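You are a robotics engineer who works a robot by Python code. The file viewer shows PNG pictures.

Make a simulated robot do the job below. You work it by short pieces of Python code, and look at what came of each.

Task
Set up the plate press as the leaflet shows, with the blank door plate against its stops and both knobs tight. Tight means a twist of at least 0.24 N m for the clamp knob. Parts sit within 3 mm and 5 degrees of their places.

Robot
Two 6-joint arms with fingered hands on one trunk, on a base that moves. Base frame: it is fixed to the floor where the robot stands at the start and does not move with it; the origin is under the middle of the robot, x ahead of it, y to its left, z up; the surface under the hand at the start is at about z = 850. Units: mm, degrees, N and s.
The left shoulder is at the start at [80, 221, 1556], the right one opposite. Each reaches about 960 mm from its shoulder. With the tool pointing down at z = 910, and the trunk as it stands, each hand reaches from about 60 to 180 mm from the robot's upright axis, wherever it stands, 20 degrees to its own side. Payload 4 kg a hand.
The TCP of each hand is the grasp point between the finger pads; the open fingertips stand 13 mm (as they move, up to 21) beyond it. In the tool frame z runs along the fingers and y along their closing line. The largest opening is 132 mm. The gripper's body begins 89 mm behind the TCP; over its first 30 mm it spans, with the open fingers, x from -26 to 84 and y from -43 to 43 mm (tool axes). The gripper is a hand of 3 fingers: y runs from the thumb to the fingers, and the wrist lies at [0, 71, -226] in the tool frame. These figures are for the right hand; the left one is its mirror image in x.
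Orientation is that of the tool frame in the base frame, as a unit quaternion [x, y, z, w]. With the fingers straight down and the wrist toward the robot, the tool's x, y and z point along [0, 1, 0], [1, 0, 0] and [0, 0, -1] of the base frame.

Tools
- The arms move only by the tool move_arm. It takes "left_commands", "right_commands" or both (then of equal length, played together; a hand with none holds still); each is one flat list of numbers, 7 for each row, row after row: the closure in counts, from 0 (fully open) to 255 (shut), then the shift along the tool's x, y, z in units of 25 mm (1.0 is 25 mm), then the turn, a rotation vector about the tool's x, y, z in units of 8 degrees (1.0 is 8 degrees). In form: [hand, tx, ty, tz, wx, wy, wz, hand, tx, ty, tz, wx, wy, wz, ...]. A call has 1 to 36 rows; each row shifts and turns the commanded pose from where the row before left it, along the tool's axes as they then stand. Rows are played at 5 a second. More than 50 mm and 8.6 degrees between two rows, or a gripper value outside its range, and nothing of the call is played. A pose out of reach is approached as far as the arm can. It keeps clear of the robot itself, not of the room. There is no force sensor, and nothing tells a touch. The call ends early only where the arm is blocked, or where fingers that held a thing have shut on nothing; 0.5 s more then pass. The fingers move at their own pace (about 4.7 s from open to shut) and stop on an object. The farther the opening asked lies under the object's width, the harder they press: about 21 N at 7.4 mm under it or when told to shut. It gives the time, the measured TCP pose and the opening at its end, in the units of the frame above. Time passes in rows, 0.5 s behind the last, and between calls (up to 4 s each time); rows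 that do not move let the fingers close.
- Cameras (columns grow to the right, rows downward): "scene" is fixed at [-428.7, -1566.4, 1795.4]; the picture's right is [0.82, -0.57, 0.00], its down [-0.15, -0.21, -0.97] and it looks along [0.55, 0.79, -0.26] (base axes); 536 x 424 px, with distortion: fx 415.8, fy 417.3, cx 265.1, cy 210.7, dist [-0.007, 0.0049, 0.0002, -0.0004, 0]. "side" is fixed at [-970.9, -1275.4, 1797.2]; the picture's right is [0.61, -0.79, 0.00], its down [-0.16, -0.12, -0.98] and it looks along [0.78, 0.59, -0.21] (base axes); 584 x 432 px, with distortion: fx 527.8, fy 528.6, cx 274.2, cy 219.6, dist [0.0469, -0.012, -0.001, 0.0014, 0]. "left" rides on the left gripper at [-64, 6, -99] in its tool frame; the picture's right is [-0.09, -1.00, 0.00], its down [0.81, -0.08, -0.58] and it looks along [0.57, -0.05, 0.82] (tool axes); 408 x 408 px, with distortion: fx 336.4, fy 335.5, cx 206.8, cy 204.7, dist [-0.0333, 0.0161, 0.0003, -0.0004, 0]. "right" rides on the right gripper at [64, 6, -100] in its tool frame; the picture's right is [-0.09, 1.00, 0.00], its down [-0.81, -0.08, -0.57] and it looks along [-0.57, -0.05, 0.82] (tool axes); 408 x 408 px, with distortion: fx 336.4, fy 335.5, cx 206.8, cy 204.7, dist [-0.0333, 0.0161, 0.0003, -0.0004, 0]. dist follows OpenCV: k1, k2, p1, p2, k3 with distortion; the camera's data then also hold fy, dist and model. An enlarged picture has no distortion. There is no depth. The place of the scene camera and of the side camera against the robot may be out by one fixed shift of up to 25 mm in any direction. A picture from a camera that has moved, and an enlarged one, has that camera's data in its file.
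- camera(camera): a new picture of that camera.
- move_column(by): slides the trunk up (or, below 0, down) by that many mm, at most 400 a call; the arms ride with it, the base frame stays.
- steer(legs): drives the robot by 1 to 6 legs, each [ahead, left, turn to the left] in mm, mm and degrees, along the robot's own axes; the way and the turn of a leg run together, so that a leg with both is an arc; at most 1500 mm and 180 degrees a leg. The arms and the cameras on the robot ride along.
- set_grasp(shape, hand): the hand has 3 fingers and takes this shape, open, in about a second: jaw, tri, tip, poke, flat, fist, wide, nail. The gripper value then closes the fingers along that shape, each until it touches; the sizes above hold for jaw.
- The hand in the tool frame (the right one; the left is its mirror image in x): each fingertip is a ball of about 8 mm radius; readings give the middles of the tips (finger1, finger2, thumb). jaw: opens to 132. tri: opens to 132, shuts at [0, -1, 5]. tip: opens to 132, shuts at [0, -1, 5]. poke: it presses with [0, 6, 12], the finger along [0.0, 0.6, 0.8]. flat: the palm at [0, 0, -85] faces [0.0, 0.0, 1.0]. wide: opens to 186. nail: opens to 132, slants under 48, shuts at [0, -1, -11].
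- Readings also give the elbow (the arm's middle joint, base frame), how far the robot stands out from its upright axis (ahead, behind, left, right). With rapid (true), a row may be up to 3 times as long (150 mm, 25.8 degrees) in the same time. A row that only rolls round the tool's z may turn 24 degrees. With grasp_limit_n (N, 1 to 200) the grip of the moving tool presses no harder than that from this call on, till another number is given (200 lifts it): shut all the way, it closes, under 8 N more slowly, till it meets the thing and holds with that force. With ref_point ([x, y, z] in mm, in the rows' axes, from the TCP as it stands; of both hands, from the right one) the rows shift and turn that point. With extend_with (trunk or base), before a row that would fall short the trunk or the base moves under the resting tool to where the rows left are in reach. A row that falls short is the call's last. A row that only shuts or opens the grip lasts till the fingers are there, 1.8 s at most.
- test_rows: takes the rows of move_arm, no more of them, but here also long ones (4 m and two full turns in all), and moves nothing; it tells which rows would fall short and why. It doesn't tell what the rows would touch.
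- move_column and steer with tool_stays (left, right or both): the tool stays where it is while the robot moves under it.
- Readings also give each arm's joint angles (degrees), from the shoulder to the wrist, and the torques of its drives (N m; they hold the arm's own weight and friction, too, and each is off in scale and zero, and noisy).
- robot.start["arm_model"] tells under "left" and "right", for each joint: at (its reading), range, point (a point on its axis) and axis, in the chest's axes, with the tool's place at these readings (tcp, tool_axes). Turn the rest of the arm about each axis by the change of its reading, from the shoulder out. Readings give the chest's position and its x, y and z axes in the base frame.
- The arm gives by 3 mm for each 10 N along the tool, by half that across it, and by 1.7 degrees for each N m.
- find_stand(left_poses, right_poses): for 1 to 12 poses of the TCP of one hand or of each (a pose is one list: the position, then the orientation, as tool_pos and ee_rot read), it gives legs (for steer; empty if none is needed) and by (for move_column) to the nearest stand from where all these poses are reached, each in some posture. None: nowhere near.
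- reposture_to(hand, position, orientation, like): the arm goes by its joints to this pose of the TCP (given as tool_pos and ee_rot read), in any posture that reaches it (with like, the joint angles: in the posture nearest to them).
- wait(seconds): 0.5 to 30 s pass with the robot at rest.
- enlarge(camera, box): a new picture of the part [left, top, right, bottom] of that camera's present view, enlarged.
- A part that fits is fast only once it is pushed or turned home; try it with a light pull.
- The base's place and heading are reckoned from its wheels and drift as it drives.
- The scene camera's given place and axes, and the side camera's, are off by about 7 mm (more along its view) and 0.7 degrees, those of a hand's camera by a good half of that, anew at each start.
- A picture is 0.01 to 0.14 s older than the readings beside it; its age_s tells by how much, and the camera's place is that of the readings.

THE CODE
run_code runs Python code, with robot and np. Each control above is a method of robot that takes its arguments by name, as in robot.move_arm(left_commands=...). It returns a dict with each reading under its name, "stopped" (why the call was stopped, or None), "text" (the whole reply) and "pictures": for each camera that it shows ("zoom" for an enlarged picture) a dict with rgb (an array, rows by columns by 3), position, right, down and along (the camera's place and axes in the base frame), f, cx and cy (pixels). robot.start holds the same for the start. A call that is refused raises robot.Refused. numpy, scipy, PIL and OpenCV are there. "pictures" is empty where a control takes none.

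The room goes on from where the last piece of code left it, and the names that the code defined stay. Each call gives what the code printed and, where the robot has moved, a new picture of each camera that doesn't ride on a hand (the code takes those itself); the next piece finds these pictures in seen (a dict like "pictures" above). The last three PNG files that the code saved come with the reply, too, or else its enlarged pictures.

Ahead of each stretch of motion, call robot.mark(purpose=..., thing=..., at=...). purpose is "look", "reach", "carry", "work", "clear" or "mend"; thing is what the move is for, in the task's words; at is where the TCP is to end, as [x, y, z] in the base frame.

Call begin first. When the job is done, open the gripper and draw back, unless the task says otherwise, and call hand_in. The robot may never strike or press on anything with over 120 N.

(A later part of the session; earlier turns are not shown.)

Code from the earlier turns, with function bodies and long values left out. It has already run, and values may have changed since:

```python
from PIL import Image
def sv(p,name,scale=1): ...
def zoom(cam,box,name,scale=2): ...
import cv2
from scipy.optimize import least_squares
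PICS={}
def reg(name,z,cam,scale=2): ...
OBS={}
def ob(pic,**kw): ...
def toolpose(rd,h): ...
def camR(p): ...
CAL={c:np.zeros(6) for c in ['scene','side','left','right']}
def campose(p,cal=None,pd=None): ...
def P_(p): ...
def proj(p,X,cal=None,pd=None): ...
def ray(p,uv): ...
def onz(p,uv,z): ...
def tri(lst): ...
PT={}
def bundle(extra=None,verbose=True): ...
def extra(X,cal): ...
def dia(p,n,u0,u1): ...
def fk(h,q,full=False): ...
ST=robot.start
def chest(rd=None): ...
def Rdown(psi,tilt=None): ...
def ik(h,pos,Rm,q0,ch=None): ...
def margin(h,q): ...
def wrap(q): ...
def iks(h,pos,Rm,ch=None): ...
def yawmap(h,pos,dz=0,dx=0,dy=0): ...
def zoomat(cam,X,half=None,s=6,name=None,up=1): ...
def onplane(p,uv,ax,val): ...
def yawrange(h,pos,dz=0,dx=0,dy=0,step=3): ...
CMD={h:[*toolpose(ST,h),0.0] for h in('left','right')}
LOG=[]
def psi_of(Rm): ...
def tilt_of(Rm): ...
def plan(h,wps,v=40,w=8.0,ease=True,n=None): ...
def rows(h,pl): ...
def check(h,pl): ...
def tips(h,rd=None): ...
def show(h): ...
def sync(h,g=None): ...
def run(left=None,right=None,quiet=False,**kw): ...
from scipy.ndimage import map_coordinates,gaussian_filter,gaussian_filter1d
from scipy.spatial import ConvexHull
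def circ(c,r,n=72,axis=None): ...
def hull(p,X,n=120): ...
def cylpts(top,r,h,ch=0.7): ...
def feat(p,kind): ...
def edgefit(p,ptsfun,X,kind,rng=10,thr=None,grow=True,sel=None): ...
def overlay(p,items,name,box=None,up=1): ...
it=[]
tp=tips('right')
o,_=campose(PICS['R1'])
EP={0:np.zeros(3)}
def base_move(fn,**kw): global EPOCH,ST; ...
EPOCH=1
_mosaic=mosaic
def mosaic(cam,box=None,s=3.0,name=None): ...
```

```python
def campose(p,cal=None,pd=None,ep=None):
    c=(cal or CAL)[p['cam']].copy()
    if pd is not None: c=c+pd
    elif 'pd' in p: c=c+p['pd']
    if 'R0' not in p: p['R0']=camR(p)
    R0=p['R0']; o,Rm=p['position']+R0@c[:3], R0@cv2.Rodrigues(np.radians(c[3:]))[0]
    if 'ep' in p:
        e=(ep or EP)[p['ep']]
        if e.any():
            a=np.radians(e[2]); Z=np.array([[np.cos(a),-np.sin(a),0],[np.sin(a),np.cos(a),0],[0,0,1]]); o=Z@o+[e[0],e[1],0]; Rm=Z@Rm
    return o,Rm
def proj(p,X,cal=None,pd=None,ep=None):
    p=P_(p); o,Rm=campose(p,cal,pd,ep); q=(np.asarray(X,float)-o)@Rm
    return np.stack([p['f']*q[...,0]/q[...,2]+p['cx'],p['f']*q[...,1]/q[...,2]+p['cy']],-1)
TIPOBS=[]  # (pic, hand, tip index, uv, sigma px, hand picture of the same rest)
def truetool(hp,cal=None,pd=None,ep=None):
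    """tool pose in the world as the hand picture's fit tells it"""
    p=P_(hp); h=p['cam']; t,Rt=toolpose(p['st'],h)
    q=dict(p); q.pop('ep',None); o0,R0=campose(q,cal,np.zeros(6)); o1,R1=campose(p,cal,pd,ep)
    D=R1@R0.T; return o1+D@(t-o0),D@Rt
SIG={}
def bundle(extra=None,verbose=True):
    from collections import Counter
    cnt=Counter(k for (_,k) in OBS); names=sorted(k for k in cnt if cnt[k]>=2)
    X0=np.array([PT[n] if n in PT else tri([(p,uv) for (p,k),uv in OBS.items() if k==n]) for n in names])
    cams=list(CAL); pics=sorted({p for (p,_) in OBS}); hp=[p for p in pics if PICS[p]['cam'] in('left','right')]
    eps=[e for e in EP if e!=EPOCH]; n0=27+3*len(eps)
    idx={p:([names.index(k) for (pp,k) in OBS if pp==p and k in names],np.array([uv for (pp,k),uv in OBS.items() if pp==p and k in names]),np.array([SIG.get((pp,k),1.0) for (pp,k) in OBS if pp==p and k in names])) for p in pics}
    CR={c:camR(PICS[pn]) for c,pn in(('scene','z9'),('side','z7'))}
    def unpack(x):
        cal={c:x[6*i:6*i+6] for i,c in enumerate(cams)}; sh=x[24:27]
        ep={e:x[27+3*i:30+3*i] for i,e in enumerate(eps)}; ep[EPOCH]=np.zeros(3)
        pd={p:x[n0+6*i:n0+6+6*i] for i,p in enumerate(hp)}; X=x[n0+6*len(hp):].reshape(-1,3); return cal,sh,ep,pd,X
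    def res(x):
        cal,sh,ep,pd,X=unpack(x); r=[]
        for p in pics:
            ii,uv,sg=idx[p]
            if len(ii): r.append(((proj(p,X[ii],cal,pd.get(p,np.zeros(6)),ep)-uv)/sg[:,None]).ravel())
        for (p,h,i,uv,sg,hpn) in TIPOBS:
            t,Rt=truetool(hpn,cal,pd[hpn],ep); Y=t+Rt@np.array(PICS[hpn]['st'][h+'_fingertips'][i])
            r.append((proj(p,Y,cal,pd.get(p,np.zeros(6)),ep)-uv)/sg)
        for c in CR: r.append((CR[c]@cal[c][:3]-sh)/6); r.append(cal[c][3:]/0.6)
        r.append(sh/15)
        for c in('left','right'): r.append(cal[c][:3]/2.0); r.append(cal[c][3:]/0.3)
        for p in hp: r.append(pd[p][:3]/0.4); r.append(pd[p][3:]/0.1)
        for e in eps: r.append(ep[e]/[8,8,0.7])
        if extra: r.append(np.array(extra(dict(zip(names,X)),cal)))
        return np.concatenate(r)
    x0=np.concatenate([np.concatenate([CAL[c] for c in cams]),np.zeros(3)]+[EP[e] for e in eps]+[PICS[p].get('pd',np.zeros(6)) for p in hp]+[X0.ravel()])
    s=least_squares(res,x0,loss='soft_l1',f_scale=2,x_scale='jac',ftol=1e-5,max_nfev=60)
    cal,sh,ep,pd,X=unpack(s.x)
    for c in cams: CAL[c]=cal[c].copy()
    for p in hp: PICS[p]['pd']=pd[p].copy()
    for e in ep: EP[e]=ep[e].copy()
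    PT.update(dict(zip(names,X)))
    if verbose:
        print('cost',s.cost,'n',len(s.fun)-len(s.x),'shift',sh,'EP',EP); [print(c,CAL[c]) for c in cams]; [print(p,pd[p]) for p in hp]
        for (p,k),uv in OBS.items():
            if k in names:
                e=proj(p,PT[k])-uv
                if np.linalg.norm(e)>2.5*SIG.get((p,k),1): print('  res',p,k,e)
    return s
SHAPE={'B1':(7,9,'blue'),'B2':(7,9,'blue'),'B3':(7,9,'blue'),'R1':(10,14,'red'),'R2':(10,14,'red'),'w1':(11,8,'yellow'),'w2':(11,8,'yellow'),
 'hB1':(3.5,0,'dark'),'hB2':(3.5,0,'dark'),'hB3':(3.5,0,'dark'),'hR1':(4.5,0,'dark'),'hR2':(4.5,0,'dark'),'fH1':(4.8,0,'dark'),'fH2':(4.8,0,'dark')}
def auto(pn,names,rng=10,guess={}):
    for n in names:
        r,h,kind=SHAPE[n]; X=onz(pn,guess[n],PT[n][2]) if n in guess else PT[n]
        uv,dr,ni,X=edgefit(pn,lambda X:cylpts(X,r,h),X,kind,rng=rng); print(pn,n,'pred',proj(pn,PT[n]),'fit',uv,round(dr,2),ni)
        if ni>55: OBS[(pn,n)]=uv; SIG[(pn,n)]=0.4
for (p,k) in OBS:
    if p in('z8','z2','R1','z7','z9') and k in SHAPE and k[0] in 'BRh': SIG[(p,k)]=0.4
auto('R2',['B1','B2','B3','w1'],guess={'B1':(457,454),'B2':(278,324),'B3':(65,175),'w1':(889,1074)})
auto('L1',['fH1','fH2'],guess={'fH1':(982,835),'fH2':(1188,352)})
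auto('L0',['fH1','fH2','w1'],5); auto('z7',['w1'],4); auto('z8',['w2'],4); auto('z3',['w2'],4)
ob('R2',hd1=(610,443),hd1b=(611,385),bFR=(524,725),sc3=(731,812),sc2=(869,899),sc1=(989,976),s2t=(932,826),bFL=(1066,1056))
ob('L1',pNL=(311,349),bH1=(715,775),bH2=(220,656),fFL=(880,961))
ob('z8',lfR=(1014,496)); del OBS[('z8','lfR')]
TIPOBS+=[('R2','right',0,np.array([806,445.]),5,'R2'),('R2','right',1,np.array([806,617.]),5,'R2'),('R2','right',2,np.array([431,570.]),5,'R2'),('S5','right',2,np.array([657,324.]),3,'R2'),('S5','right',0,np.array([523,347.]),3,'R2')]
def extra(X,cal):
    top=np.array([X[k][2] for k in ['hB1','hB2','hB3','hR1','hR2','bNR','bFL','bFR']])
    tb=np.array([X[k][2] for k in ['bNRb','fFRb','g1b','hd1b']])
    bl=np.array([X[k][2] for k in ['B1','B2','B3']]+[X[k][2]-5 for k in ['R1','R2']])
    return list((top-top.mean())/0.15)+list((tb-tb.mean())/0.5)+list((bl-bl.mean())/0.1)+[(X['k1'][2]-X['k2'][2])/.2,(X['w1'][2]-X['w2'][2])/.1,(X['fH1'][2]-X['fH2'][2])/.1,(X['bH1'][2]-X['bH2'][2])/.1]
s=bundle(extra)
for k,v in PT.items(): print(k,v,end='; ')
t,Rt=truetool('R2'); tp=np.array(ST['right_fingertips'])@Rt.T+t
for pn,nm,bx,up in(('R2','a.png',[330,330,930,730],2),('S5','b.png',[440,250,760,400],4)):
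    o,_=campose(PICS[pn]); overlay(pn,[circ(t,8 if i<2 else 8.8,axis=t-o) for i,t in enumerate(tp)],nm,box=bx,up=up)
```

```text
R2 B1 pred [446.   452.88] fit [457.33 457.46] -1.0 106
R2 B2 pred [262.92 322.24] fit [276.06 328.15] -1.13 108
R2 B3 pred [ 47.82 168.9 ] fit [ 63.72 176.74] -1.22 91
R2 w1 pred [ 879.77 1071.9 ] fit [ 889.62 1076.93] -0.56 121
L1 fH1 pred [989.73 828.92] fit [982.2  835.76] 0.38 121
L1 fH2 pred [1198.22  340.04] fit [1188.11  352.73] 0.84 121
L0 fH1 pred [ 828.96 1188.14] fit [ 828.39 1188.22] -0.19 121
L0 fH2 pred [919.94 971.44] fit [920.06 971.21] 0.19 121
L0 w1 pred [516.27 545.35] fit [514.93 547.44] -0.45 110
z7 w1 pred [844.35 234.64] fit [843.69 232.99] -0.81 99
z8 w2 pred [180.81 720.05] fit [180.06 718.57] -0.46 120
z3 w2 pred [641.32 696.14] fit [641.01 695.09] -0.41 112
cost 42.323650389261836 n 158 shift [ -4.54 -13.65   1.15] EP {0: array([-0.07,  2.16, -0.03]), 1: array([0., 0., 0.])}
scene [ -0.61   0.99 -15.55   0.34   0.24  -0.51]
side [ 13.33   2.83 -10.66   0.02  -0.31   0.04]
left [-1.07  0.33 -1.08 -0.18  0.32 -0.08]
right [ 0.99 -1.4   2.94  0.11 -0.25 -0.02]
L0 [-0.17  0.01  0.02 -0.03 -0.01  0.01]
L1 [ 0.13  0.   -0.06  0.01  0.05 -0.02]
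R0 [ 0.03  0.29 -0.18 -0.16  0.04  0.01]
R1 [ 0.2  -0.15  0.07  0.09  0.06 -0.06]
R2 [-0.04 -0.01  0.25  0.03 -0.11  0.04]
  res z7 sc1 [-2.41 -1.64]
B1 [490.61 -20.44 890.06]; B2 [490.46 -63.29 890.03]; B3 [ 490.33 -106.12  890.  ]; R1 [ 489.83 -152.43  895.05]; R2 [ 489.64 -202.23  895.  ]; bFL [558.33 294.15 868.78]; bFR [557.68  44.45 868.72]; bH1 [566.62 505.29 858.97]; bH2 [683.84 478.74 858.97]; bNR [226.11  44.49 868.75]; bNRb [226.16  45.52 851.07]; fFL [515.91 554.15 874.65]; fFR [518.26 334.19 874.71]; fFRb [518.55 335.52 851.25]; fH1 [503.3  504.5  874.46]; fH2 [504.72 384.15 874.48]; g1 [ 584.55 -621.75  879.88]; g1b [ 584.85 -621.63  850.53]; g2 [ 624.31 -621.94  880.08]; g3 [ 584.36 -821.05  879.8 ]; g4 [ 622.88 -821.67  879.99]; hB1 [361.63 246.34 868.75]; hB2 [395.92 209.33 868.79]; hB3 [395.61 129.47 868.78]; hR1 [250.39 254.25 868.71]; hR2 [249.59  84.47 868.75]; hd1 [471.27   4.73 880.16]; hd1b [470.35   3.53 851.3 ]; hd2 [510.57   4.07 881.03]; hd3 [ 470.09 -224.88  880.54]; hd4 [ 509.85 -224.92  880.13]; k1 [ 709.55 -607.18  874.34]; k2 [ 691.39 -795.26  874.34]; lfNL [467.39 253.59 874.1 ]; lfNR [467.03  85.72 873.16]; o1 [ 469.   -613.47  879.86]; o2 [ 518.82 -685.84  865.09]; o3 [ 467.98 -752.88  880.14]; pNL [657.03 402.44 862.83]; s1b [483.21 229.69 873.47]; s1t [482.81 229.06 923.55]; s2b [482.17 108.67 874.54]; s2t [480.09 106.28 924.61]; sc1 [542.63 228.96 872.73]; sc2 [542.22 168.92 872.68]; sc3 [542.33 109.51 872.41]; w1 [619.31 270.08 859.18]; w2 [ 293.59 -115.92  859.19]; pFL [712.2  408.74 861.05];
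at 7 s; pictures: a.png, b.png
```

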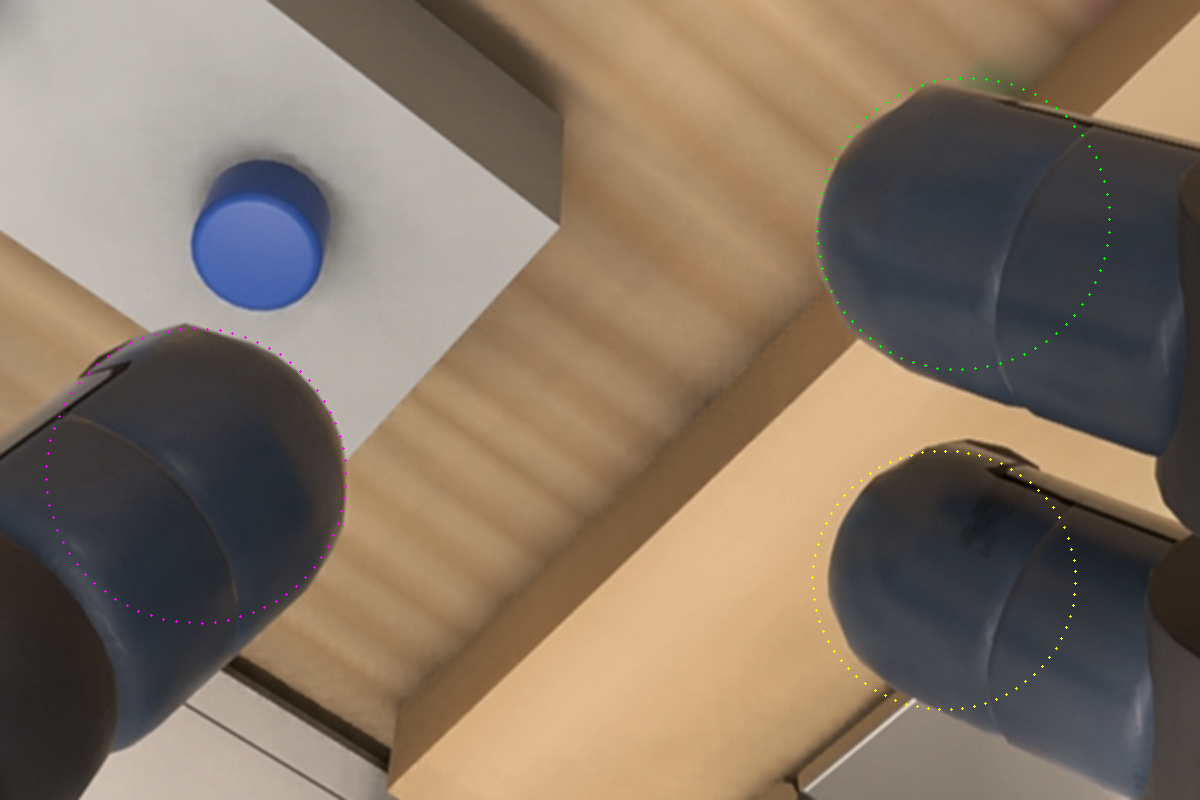

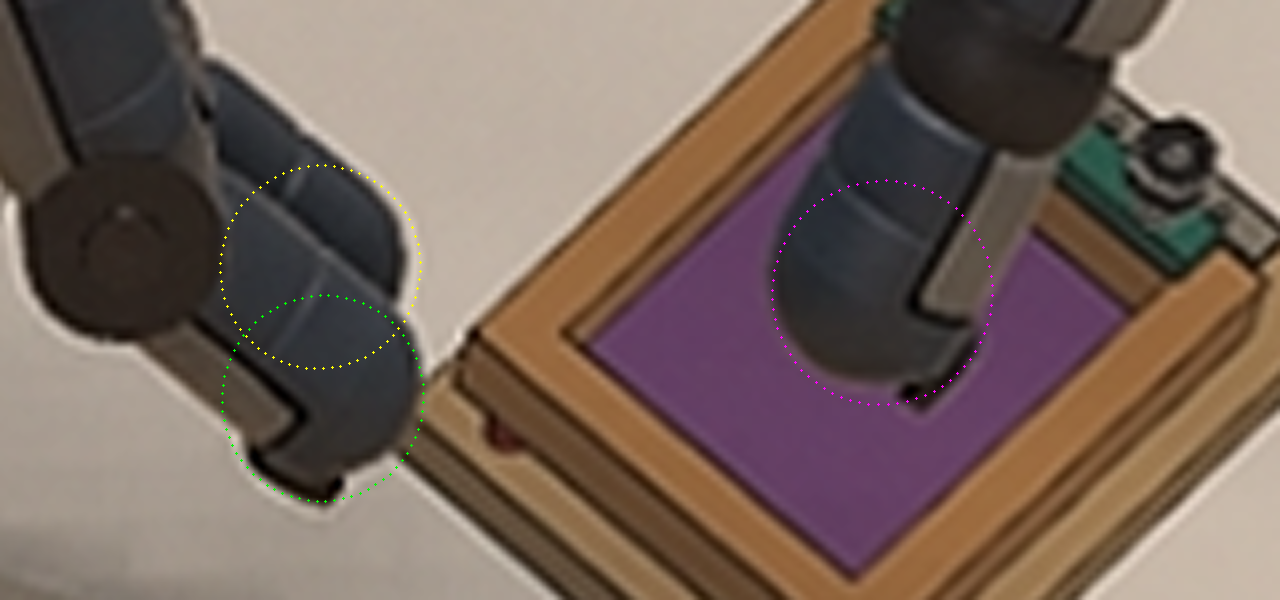

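```python
del OBS[('R2','s2t')]
def tcp_for(X,off,psi,tilt=None): return np.array(X,float)-Rdown(psi,tilt)@np.array(off,float)
def crop(p,X,hw,hh,up=1):
    p=P_(p); u=proj(p,X); x0,y0=int(u[0]-hw),int(u[1]-hh)
    M=np.array([[up,0,-x0*up],[0,up,-y0*up]],float); return cv2.warpAffine(p['rgb'],M,(int(2*hw*up),int(2*hh*up)),flags=cv2.INTER_CUBIC)
NP=[10]
def look(h,X=None,hand=True,hw=150,hh=110,box=None):
    NP[0]+=1; n=NP[0]
    if X is None: X=np.array(ST[h+'_tool_pos'])-[0,0,12]
    if hand: sv(mosaic(h,box=box,s=3,name=f'H{n}'),'a.png')
    a=zoomat('side',X,up=2,name=f'D{n}'); b=zoomat('scene',X,up=2,name=f'C{n}')
    up=600/hw
    Image.fromarray(crop(a,X,hw,hh,up)).save('b.png'); Image.fromarray(crop(b,X,hw,hh,up)).save('c.png')
    print('pictures',n); return n
T=tcp_for(PT['B1'],[0,2.5,0],135); T[2]=900
robot.mark(purpose='reach',thing='first blue stop pin',at=[float(T[0]),float(T[1]),894])
run(right=plan('right',[(T+[-3,0,35],135,215,[0,0,0]),(T,)],v=20))
look('right')
```

```text
right t 10.3 pos [492.5 -22.3 901. ] err [ 0.12 -0.09  1.  ] psi 134.77 tilt [ 0.04 -0.11] w 22.3 tips [[12.0, 18.3, 5.3], [-12.2, 18.3, 4.9], [-0.2, -20.0, 3.4]] 
   q [-12.0, -1.7, 0.0, 89.3, -35.9, -67.6, -114.6] tau [-0.59, 9.01, -0.55, 7.55, -0.64, -0.04, -0.05] chest [4.3, 171.3, 1554.6]
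  >> right joints allow a turn about the tool's z of: [80.0, -40.0]
pictures 11
at 10 s; pictures: scene, side, a.png, b.png, c.png
```

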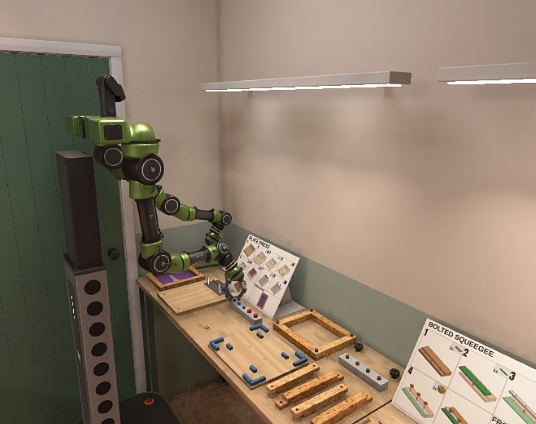

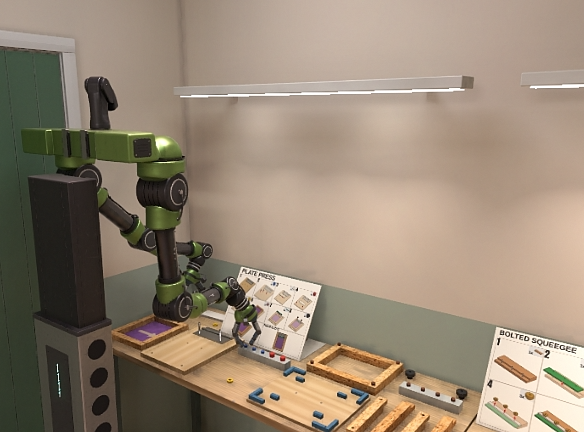

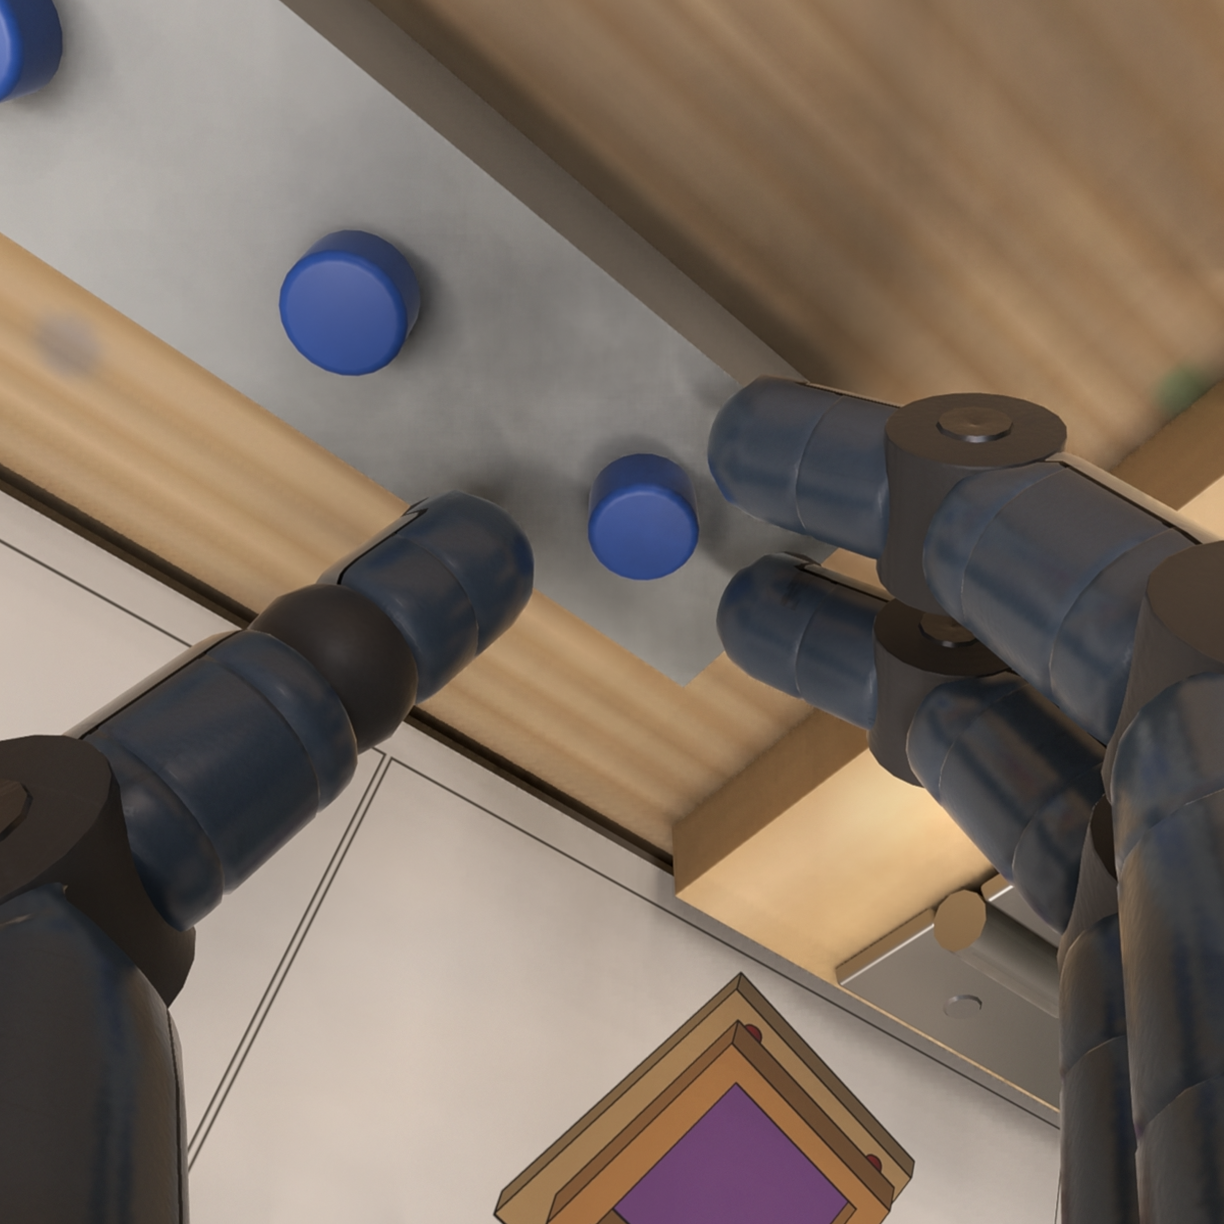

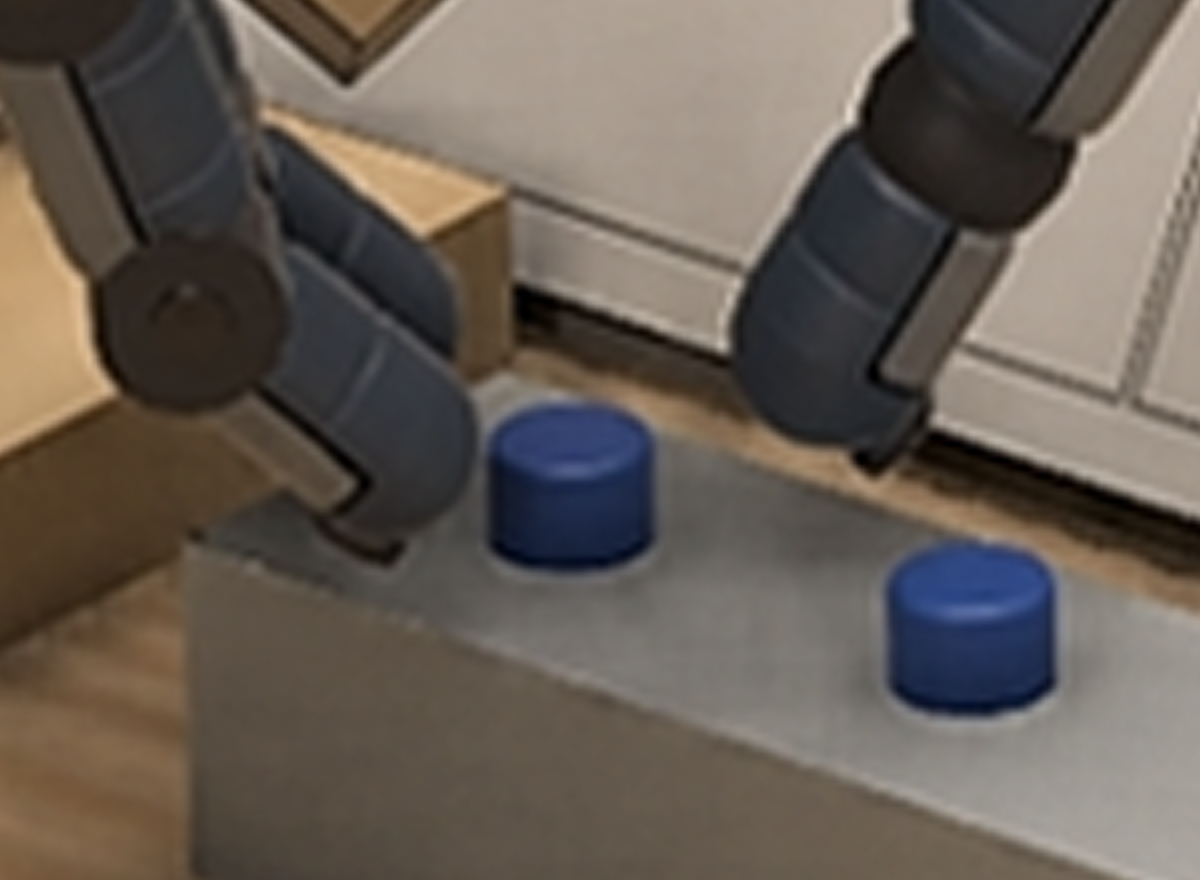

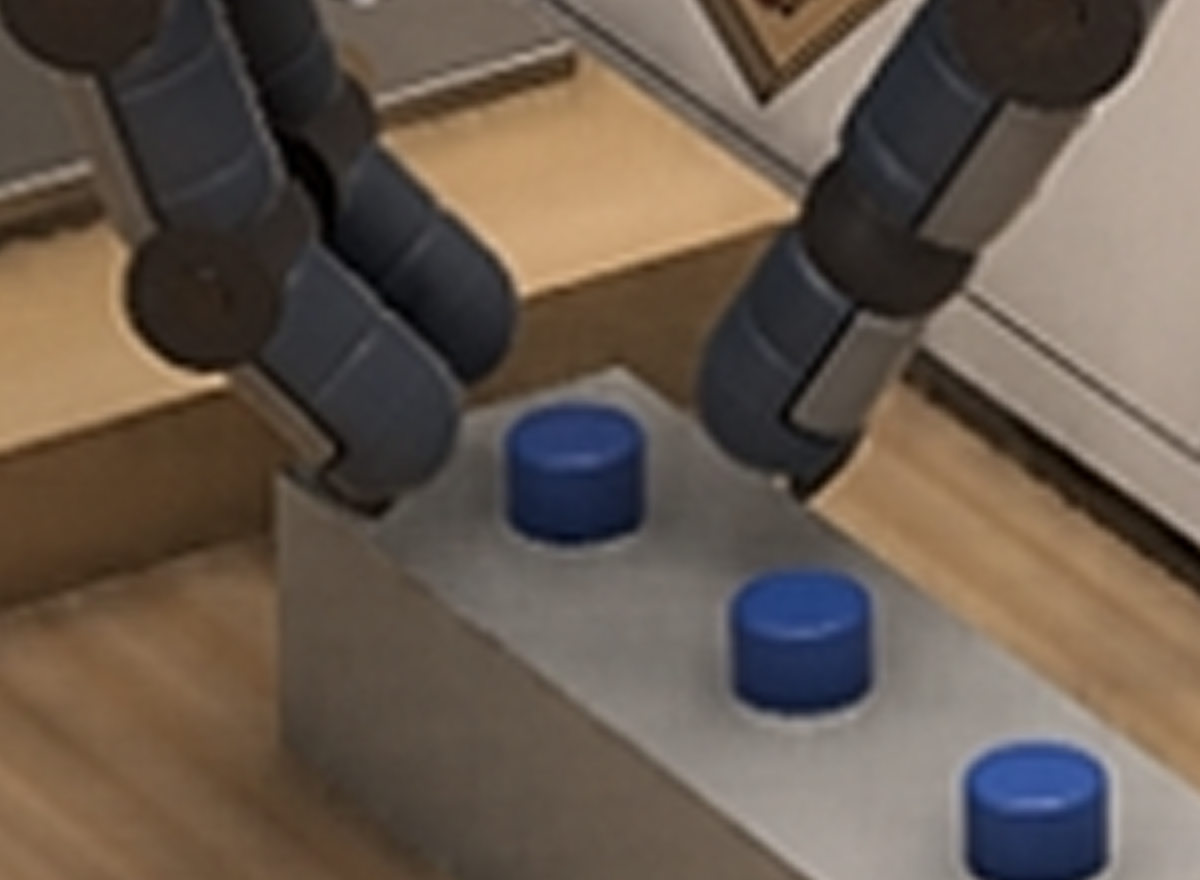

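```python
auto('H11',['B1','B2'])
ob('H11',hd2=(683,686),bFR=(676,897),sc3=(963,1007))
s=bundle(extra)
t,Rt=truetool('H11'); print(t,(PT['B1']-t)@Rt)
T=CMD['right'][0].copy(); T[2]=892
run(right=plan('right',[(T+[0,0,3],135,226),(T,)],v=3))
look('right',box=[130,110,290,250])
```

```text
H11 B1 pred [640.89 548.  ] fit [642.83 535.99] -1.26 92
H11 B2 pred [338.26 330.61] fit [341.26 317.12] -1.51 97
cost 44.95534418536537 n 166 shift [ -6.69 -13.25   2.25] EP {0: array([-0.62,  2.09, -0.05]), 1: array([0., 0., 0.])}
scene [ -2.19   0.32 -17.01   0.31   0.28  -0.48]
side [ 10.91   1.82 -12.41  -0.01  -0.24   0.06]
left [-1.    0.   -0.96 -0.16  0.32 -0.03]
right [ 1.09 -1.22  3.08  0.19 -0.29  0.01]
H11 [-0.02  0.78  0.09  0.04 -0.06 -0.02]
L0 [-0.24  0.04  0.05 -0.04 -0.02  0.  ]
L1 [ 0.19 -0.04 -0.09  0.02  0.06 -0.01]
R0 [ 0.04  0.32 -0.17 -0.18  0.04 -0.  ]
R1 [ 0.23 -0.21  0.05  0.09  0.09 -0.06]
R2 [-0.02 -0.62  0.18  0.01 -0.06  0.08]
  res z7 sc1 [-2.24 -1.66]
[493.08 -22.01 901.33] [ 1.23  3.04 11.7 ]
right t 11.6 pos [493.3 -23.6 894.4] err [ 0.92 -1.39  2.4 ] psi 134.77 tilt [ 0.04 -0.11] w 15.2 tips [[12.0, 14.8, 4.5], [-11.9, 14.3, 5.1], [-0.3, -16.4, 4.0]] 
   q [-12.0, -1.5, 0.0, 88.0, -36.2, -66.6, -113.8] tau [0.13, 8.55, -0.66, 6.25, -0.39, -0.07, -0.13] chest [3.1, 171.6, 1555.2]
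  >> right joints allow a turn about the tool's z of: [90.0, -40.0]
pictures 12
at 12 s; pictures: scene, side, a.png, b.png, c.png
```

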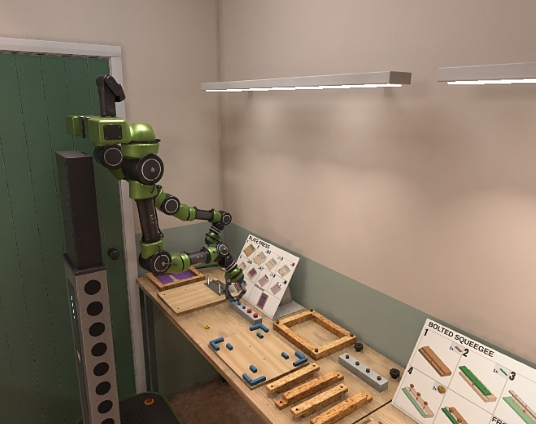

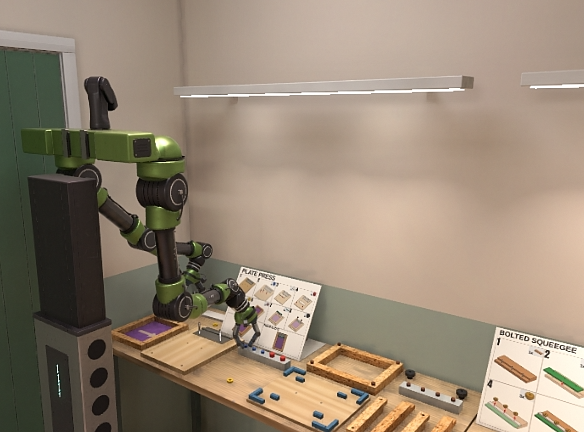

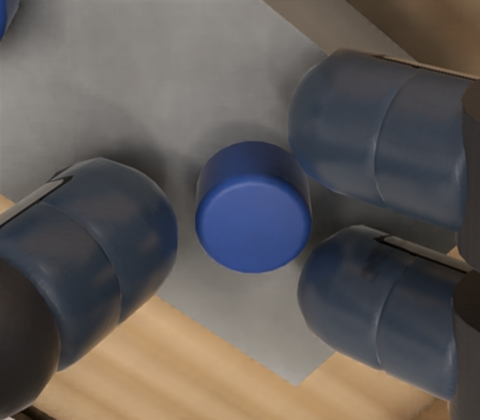

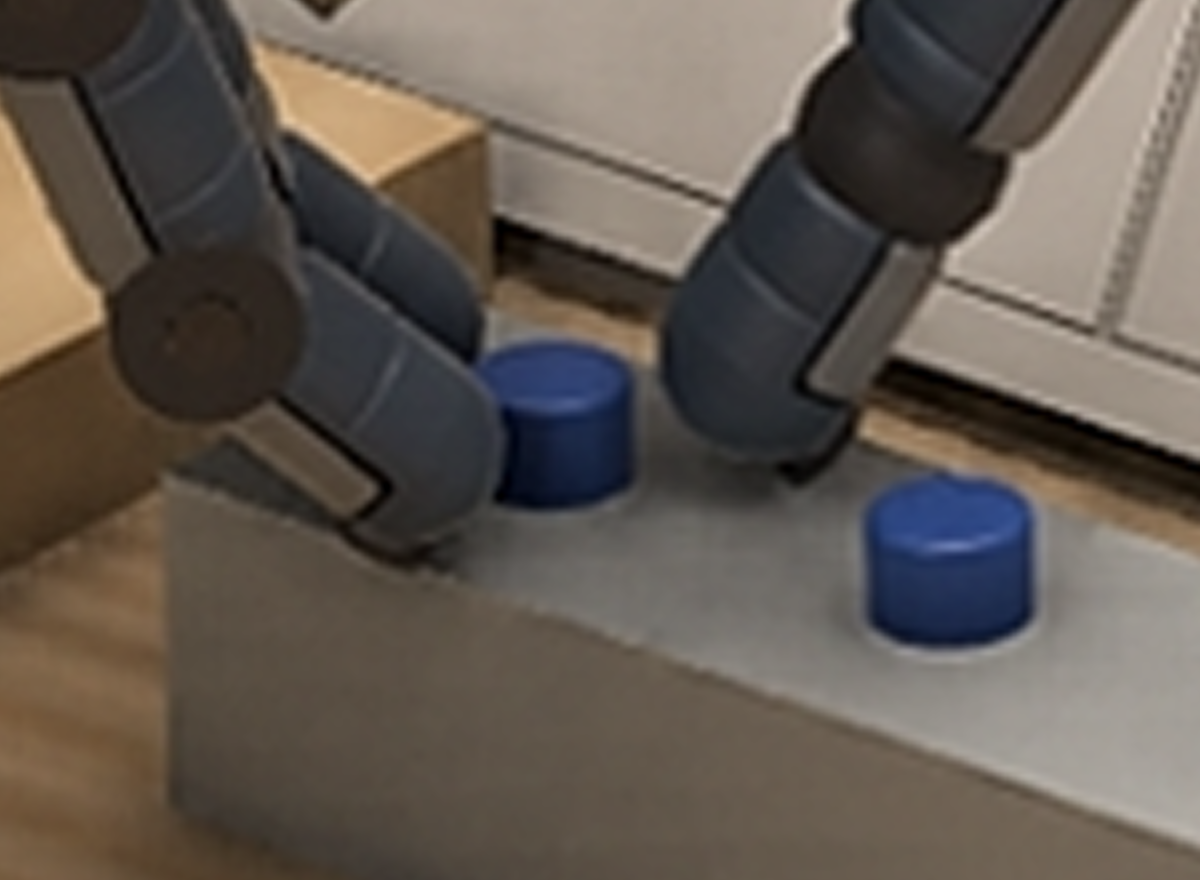

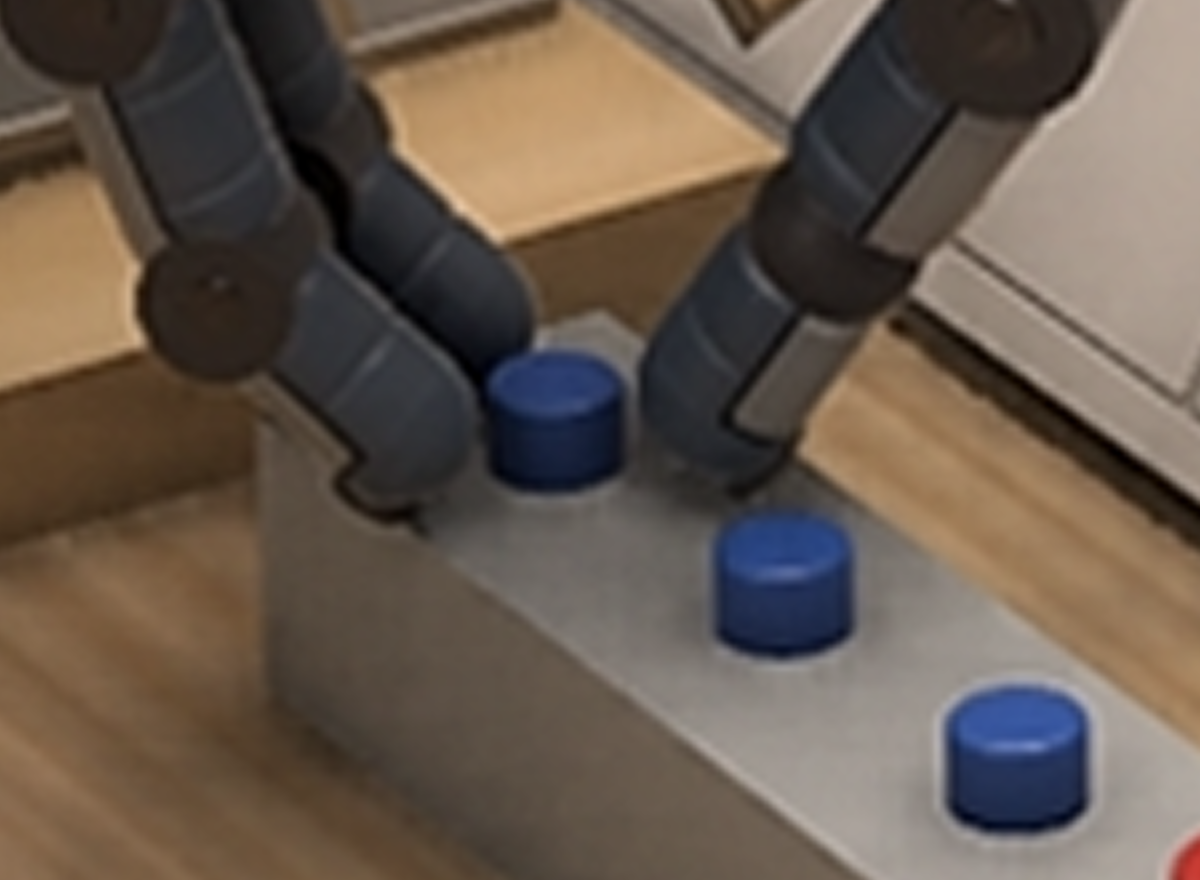

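```python
def intool(pn,uv,ztool):
    """tool-frame point on the hand camera's ray at given tool z"""
    p=P_(pn); t,Rt=truetool(p); o,d=ray(p,uv); o=(o-t)@Rt; d=d@Rt; return o+d*(ztool-o[2])/d[2]
uv,dr,ni,X=edgefit('H12',lambda X:cylpts(X,7,9),PT['B1'],'blue',rng=14); print(uv,dr,ni,intool('H12',uv,5))
T=CMD['right'][0]+[-0.5,-0.5,0]
run(right=plan('right',[(T,135,255)],n=1)*2,grasp_limit_n=12)
look('right',box=[130,110,290,250])
```

```text
[253.02 227.95] -1.1840198517897644 81 [0.06 4.17 5.  ]
right t 13.1 pos [493.9 -24.5 894.5] err [ 2.02 -1.79  2.5 ] psi 134.77 tilt [ 0.09 -0.21] w 4.1 tips [[11.7, 4.7, 4.4], [-11.9, 11.4, 5.1], [-0.1, -8.7, 2.9]] 
   q [-11.9, -1.5, 0.0, 88.0, -36.1, -66.6, -113.9] tau [-0.05, 7.47, -0.48, 6.13, -0.41, -0.11, -0.1] chest [3.6, 171.4, 1555.2]
  >> right joints allow a turn about the tool's z of: [90.0, -40.0]
pictures 13
at 13 s; pictures: scene, side, a.png, b.png, c.png
```

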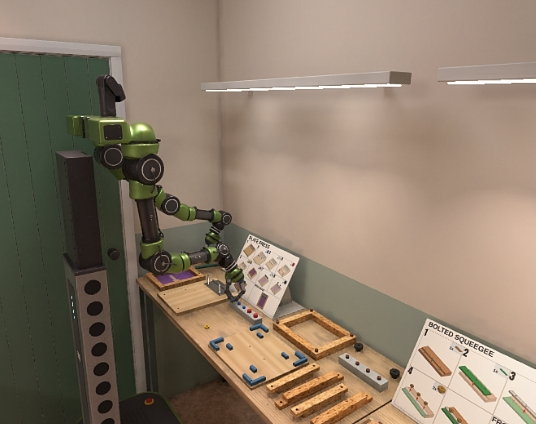

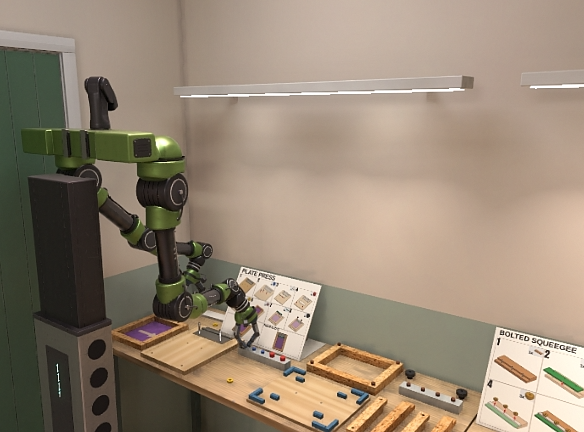

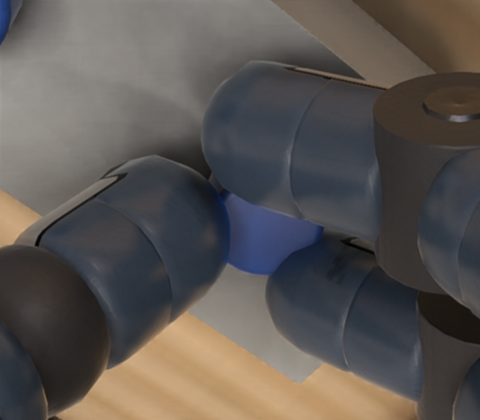

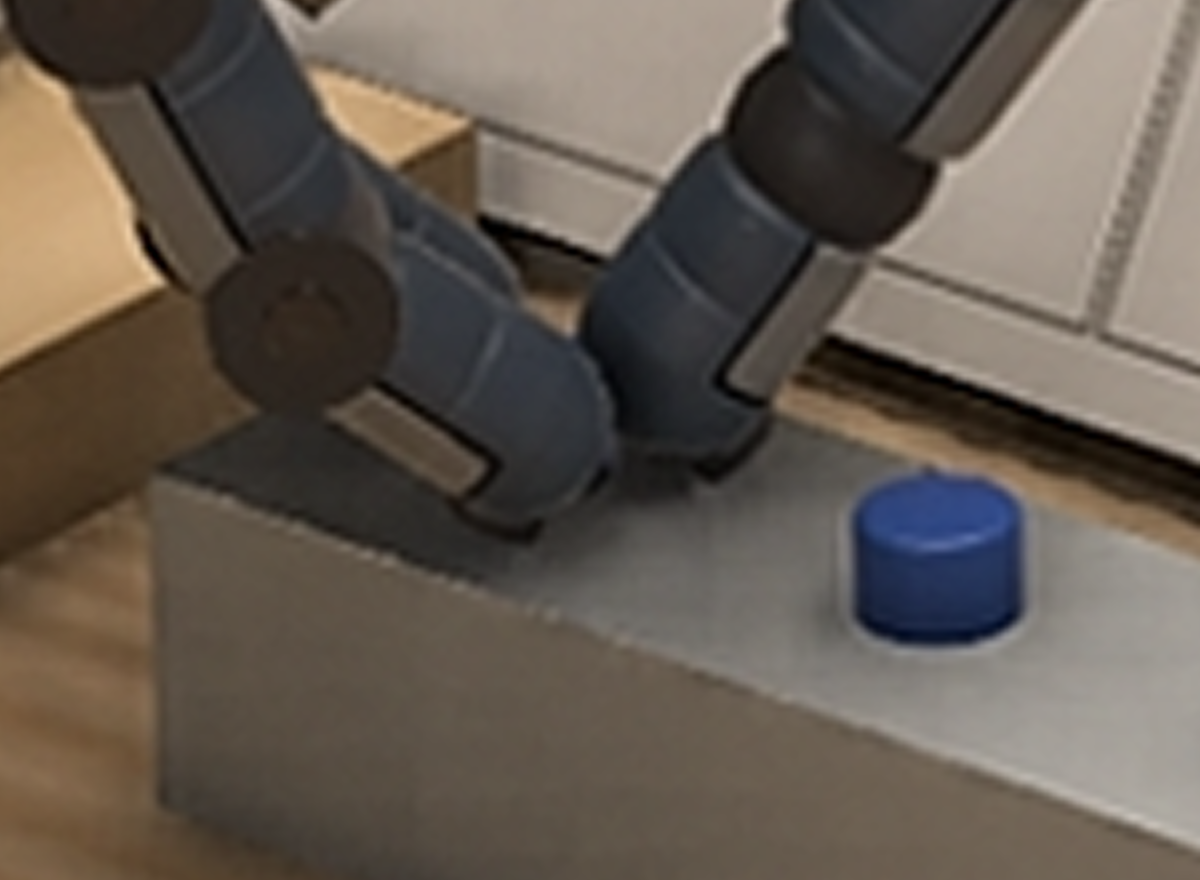

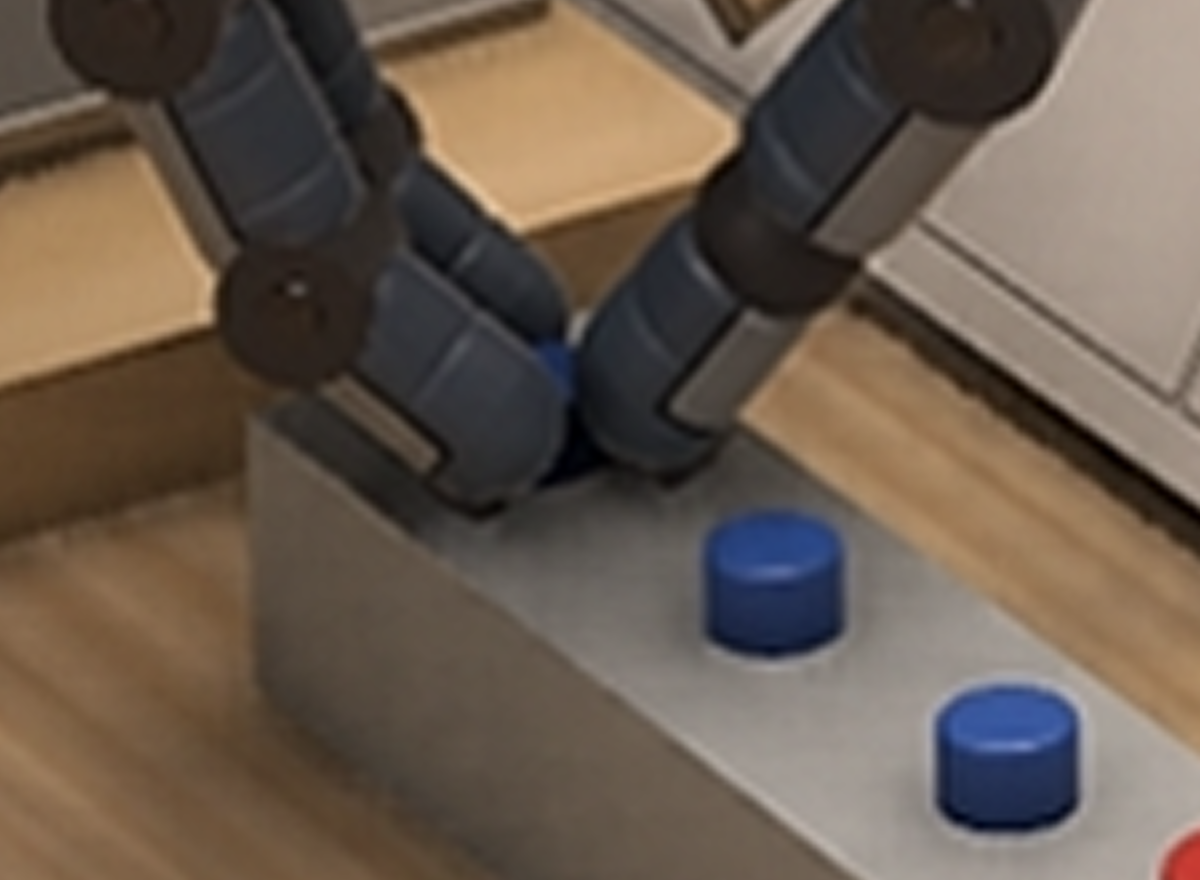

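```python
robot.mark(purpose='carry',thing='first blue stop pin',at=[363,245,882])
T=CMD['right'][0]+[0.5,-0.5,7]
run(right=plan('right',[(T,)],v=3))
n=look('right',hand=False); sv(mosaic('right',[150,120,280,230],s=6,name=f'H{n}'),'a.png')
```

```text
right t 14.4 pos [491.3 -22.8 900.7] err [-1.08  0.41  1.7 ] psi 134.77 tilt [ 0.04 -0.11] w 3.2 tips [[11.9, 1.0, 1.4], [-11.9, 11.4, 5.1], [-0.2, -6.9, 1.5]] 
   q [-11.9, -1.7, 0.0, 89.2, -35.9, -67.4, -114.6] tau [0.18, 8.81, -0.53, 7.5, -0.54, -0.04, -0.16] chest [4.4, 171.1, 1554.8]
  >> right joints allow a turn about the tool's z of: [80.0, -40.0]
pictures 14
at 14 s; pictures: scene, side, b.png, c.png, a.png
```

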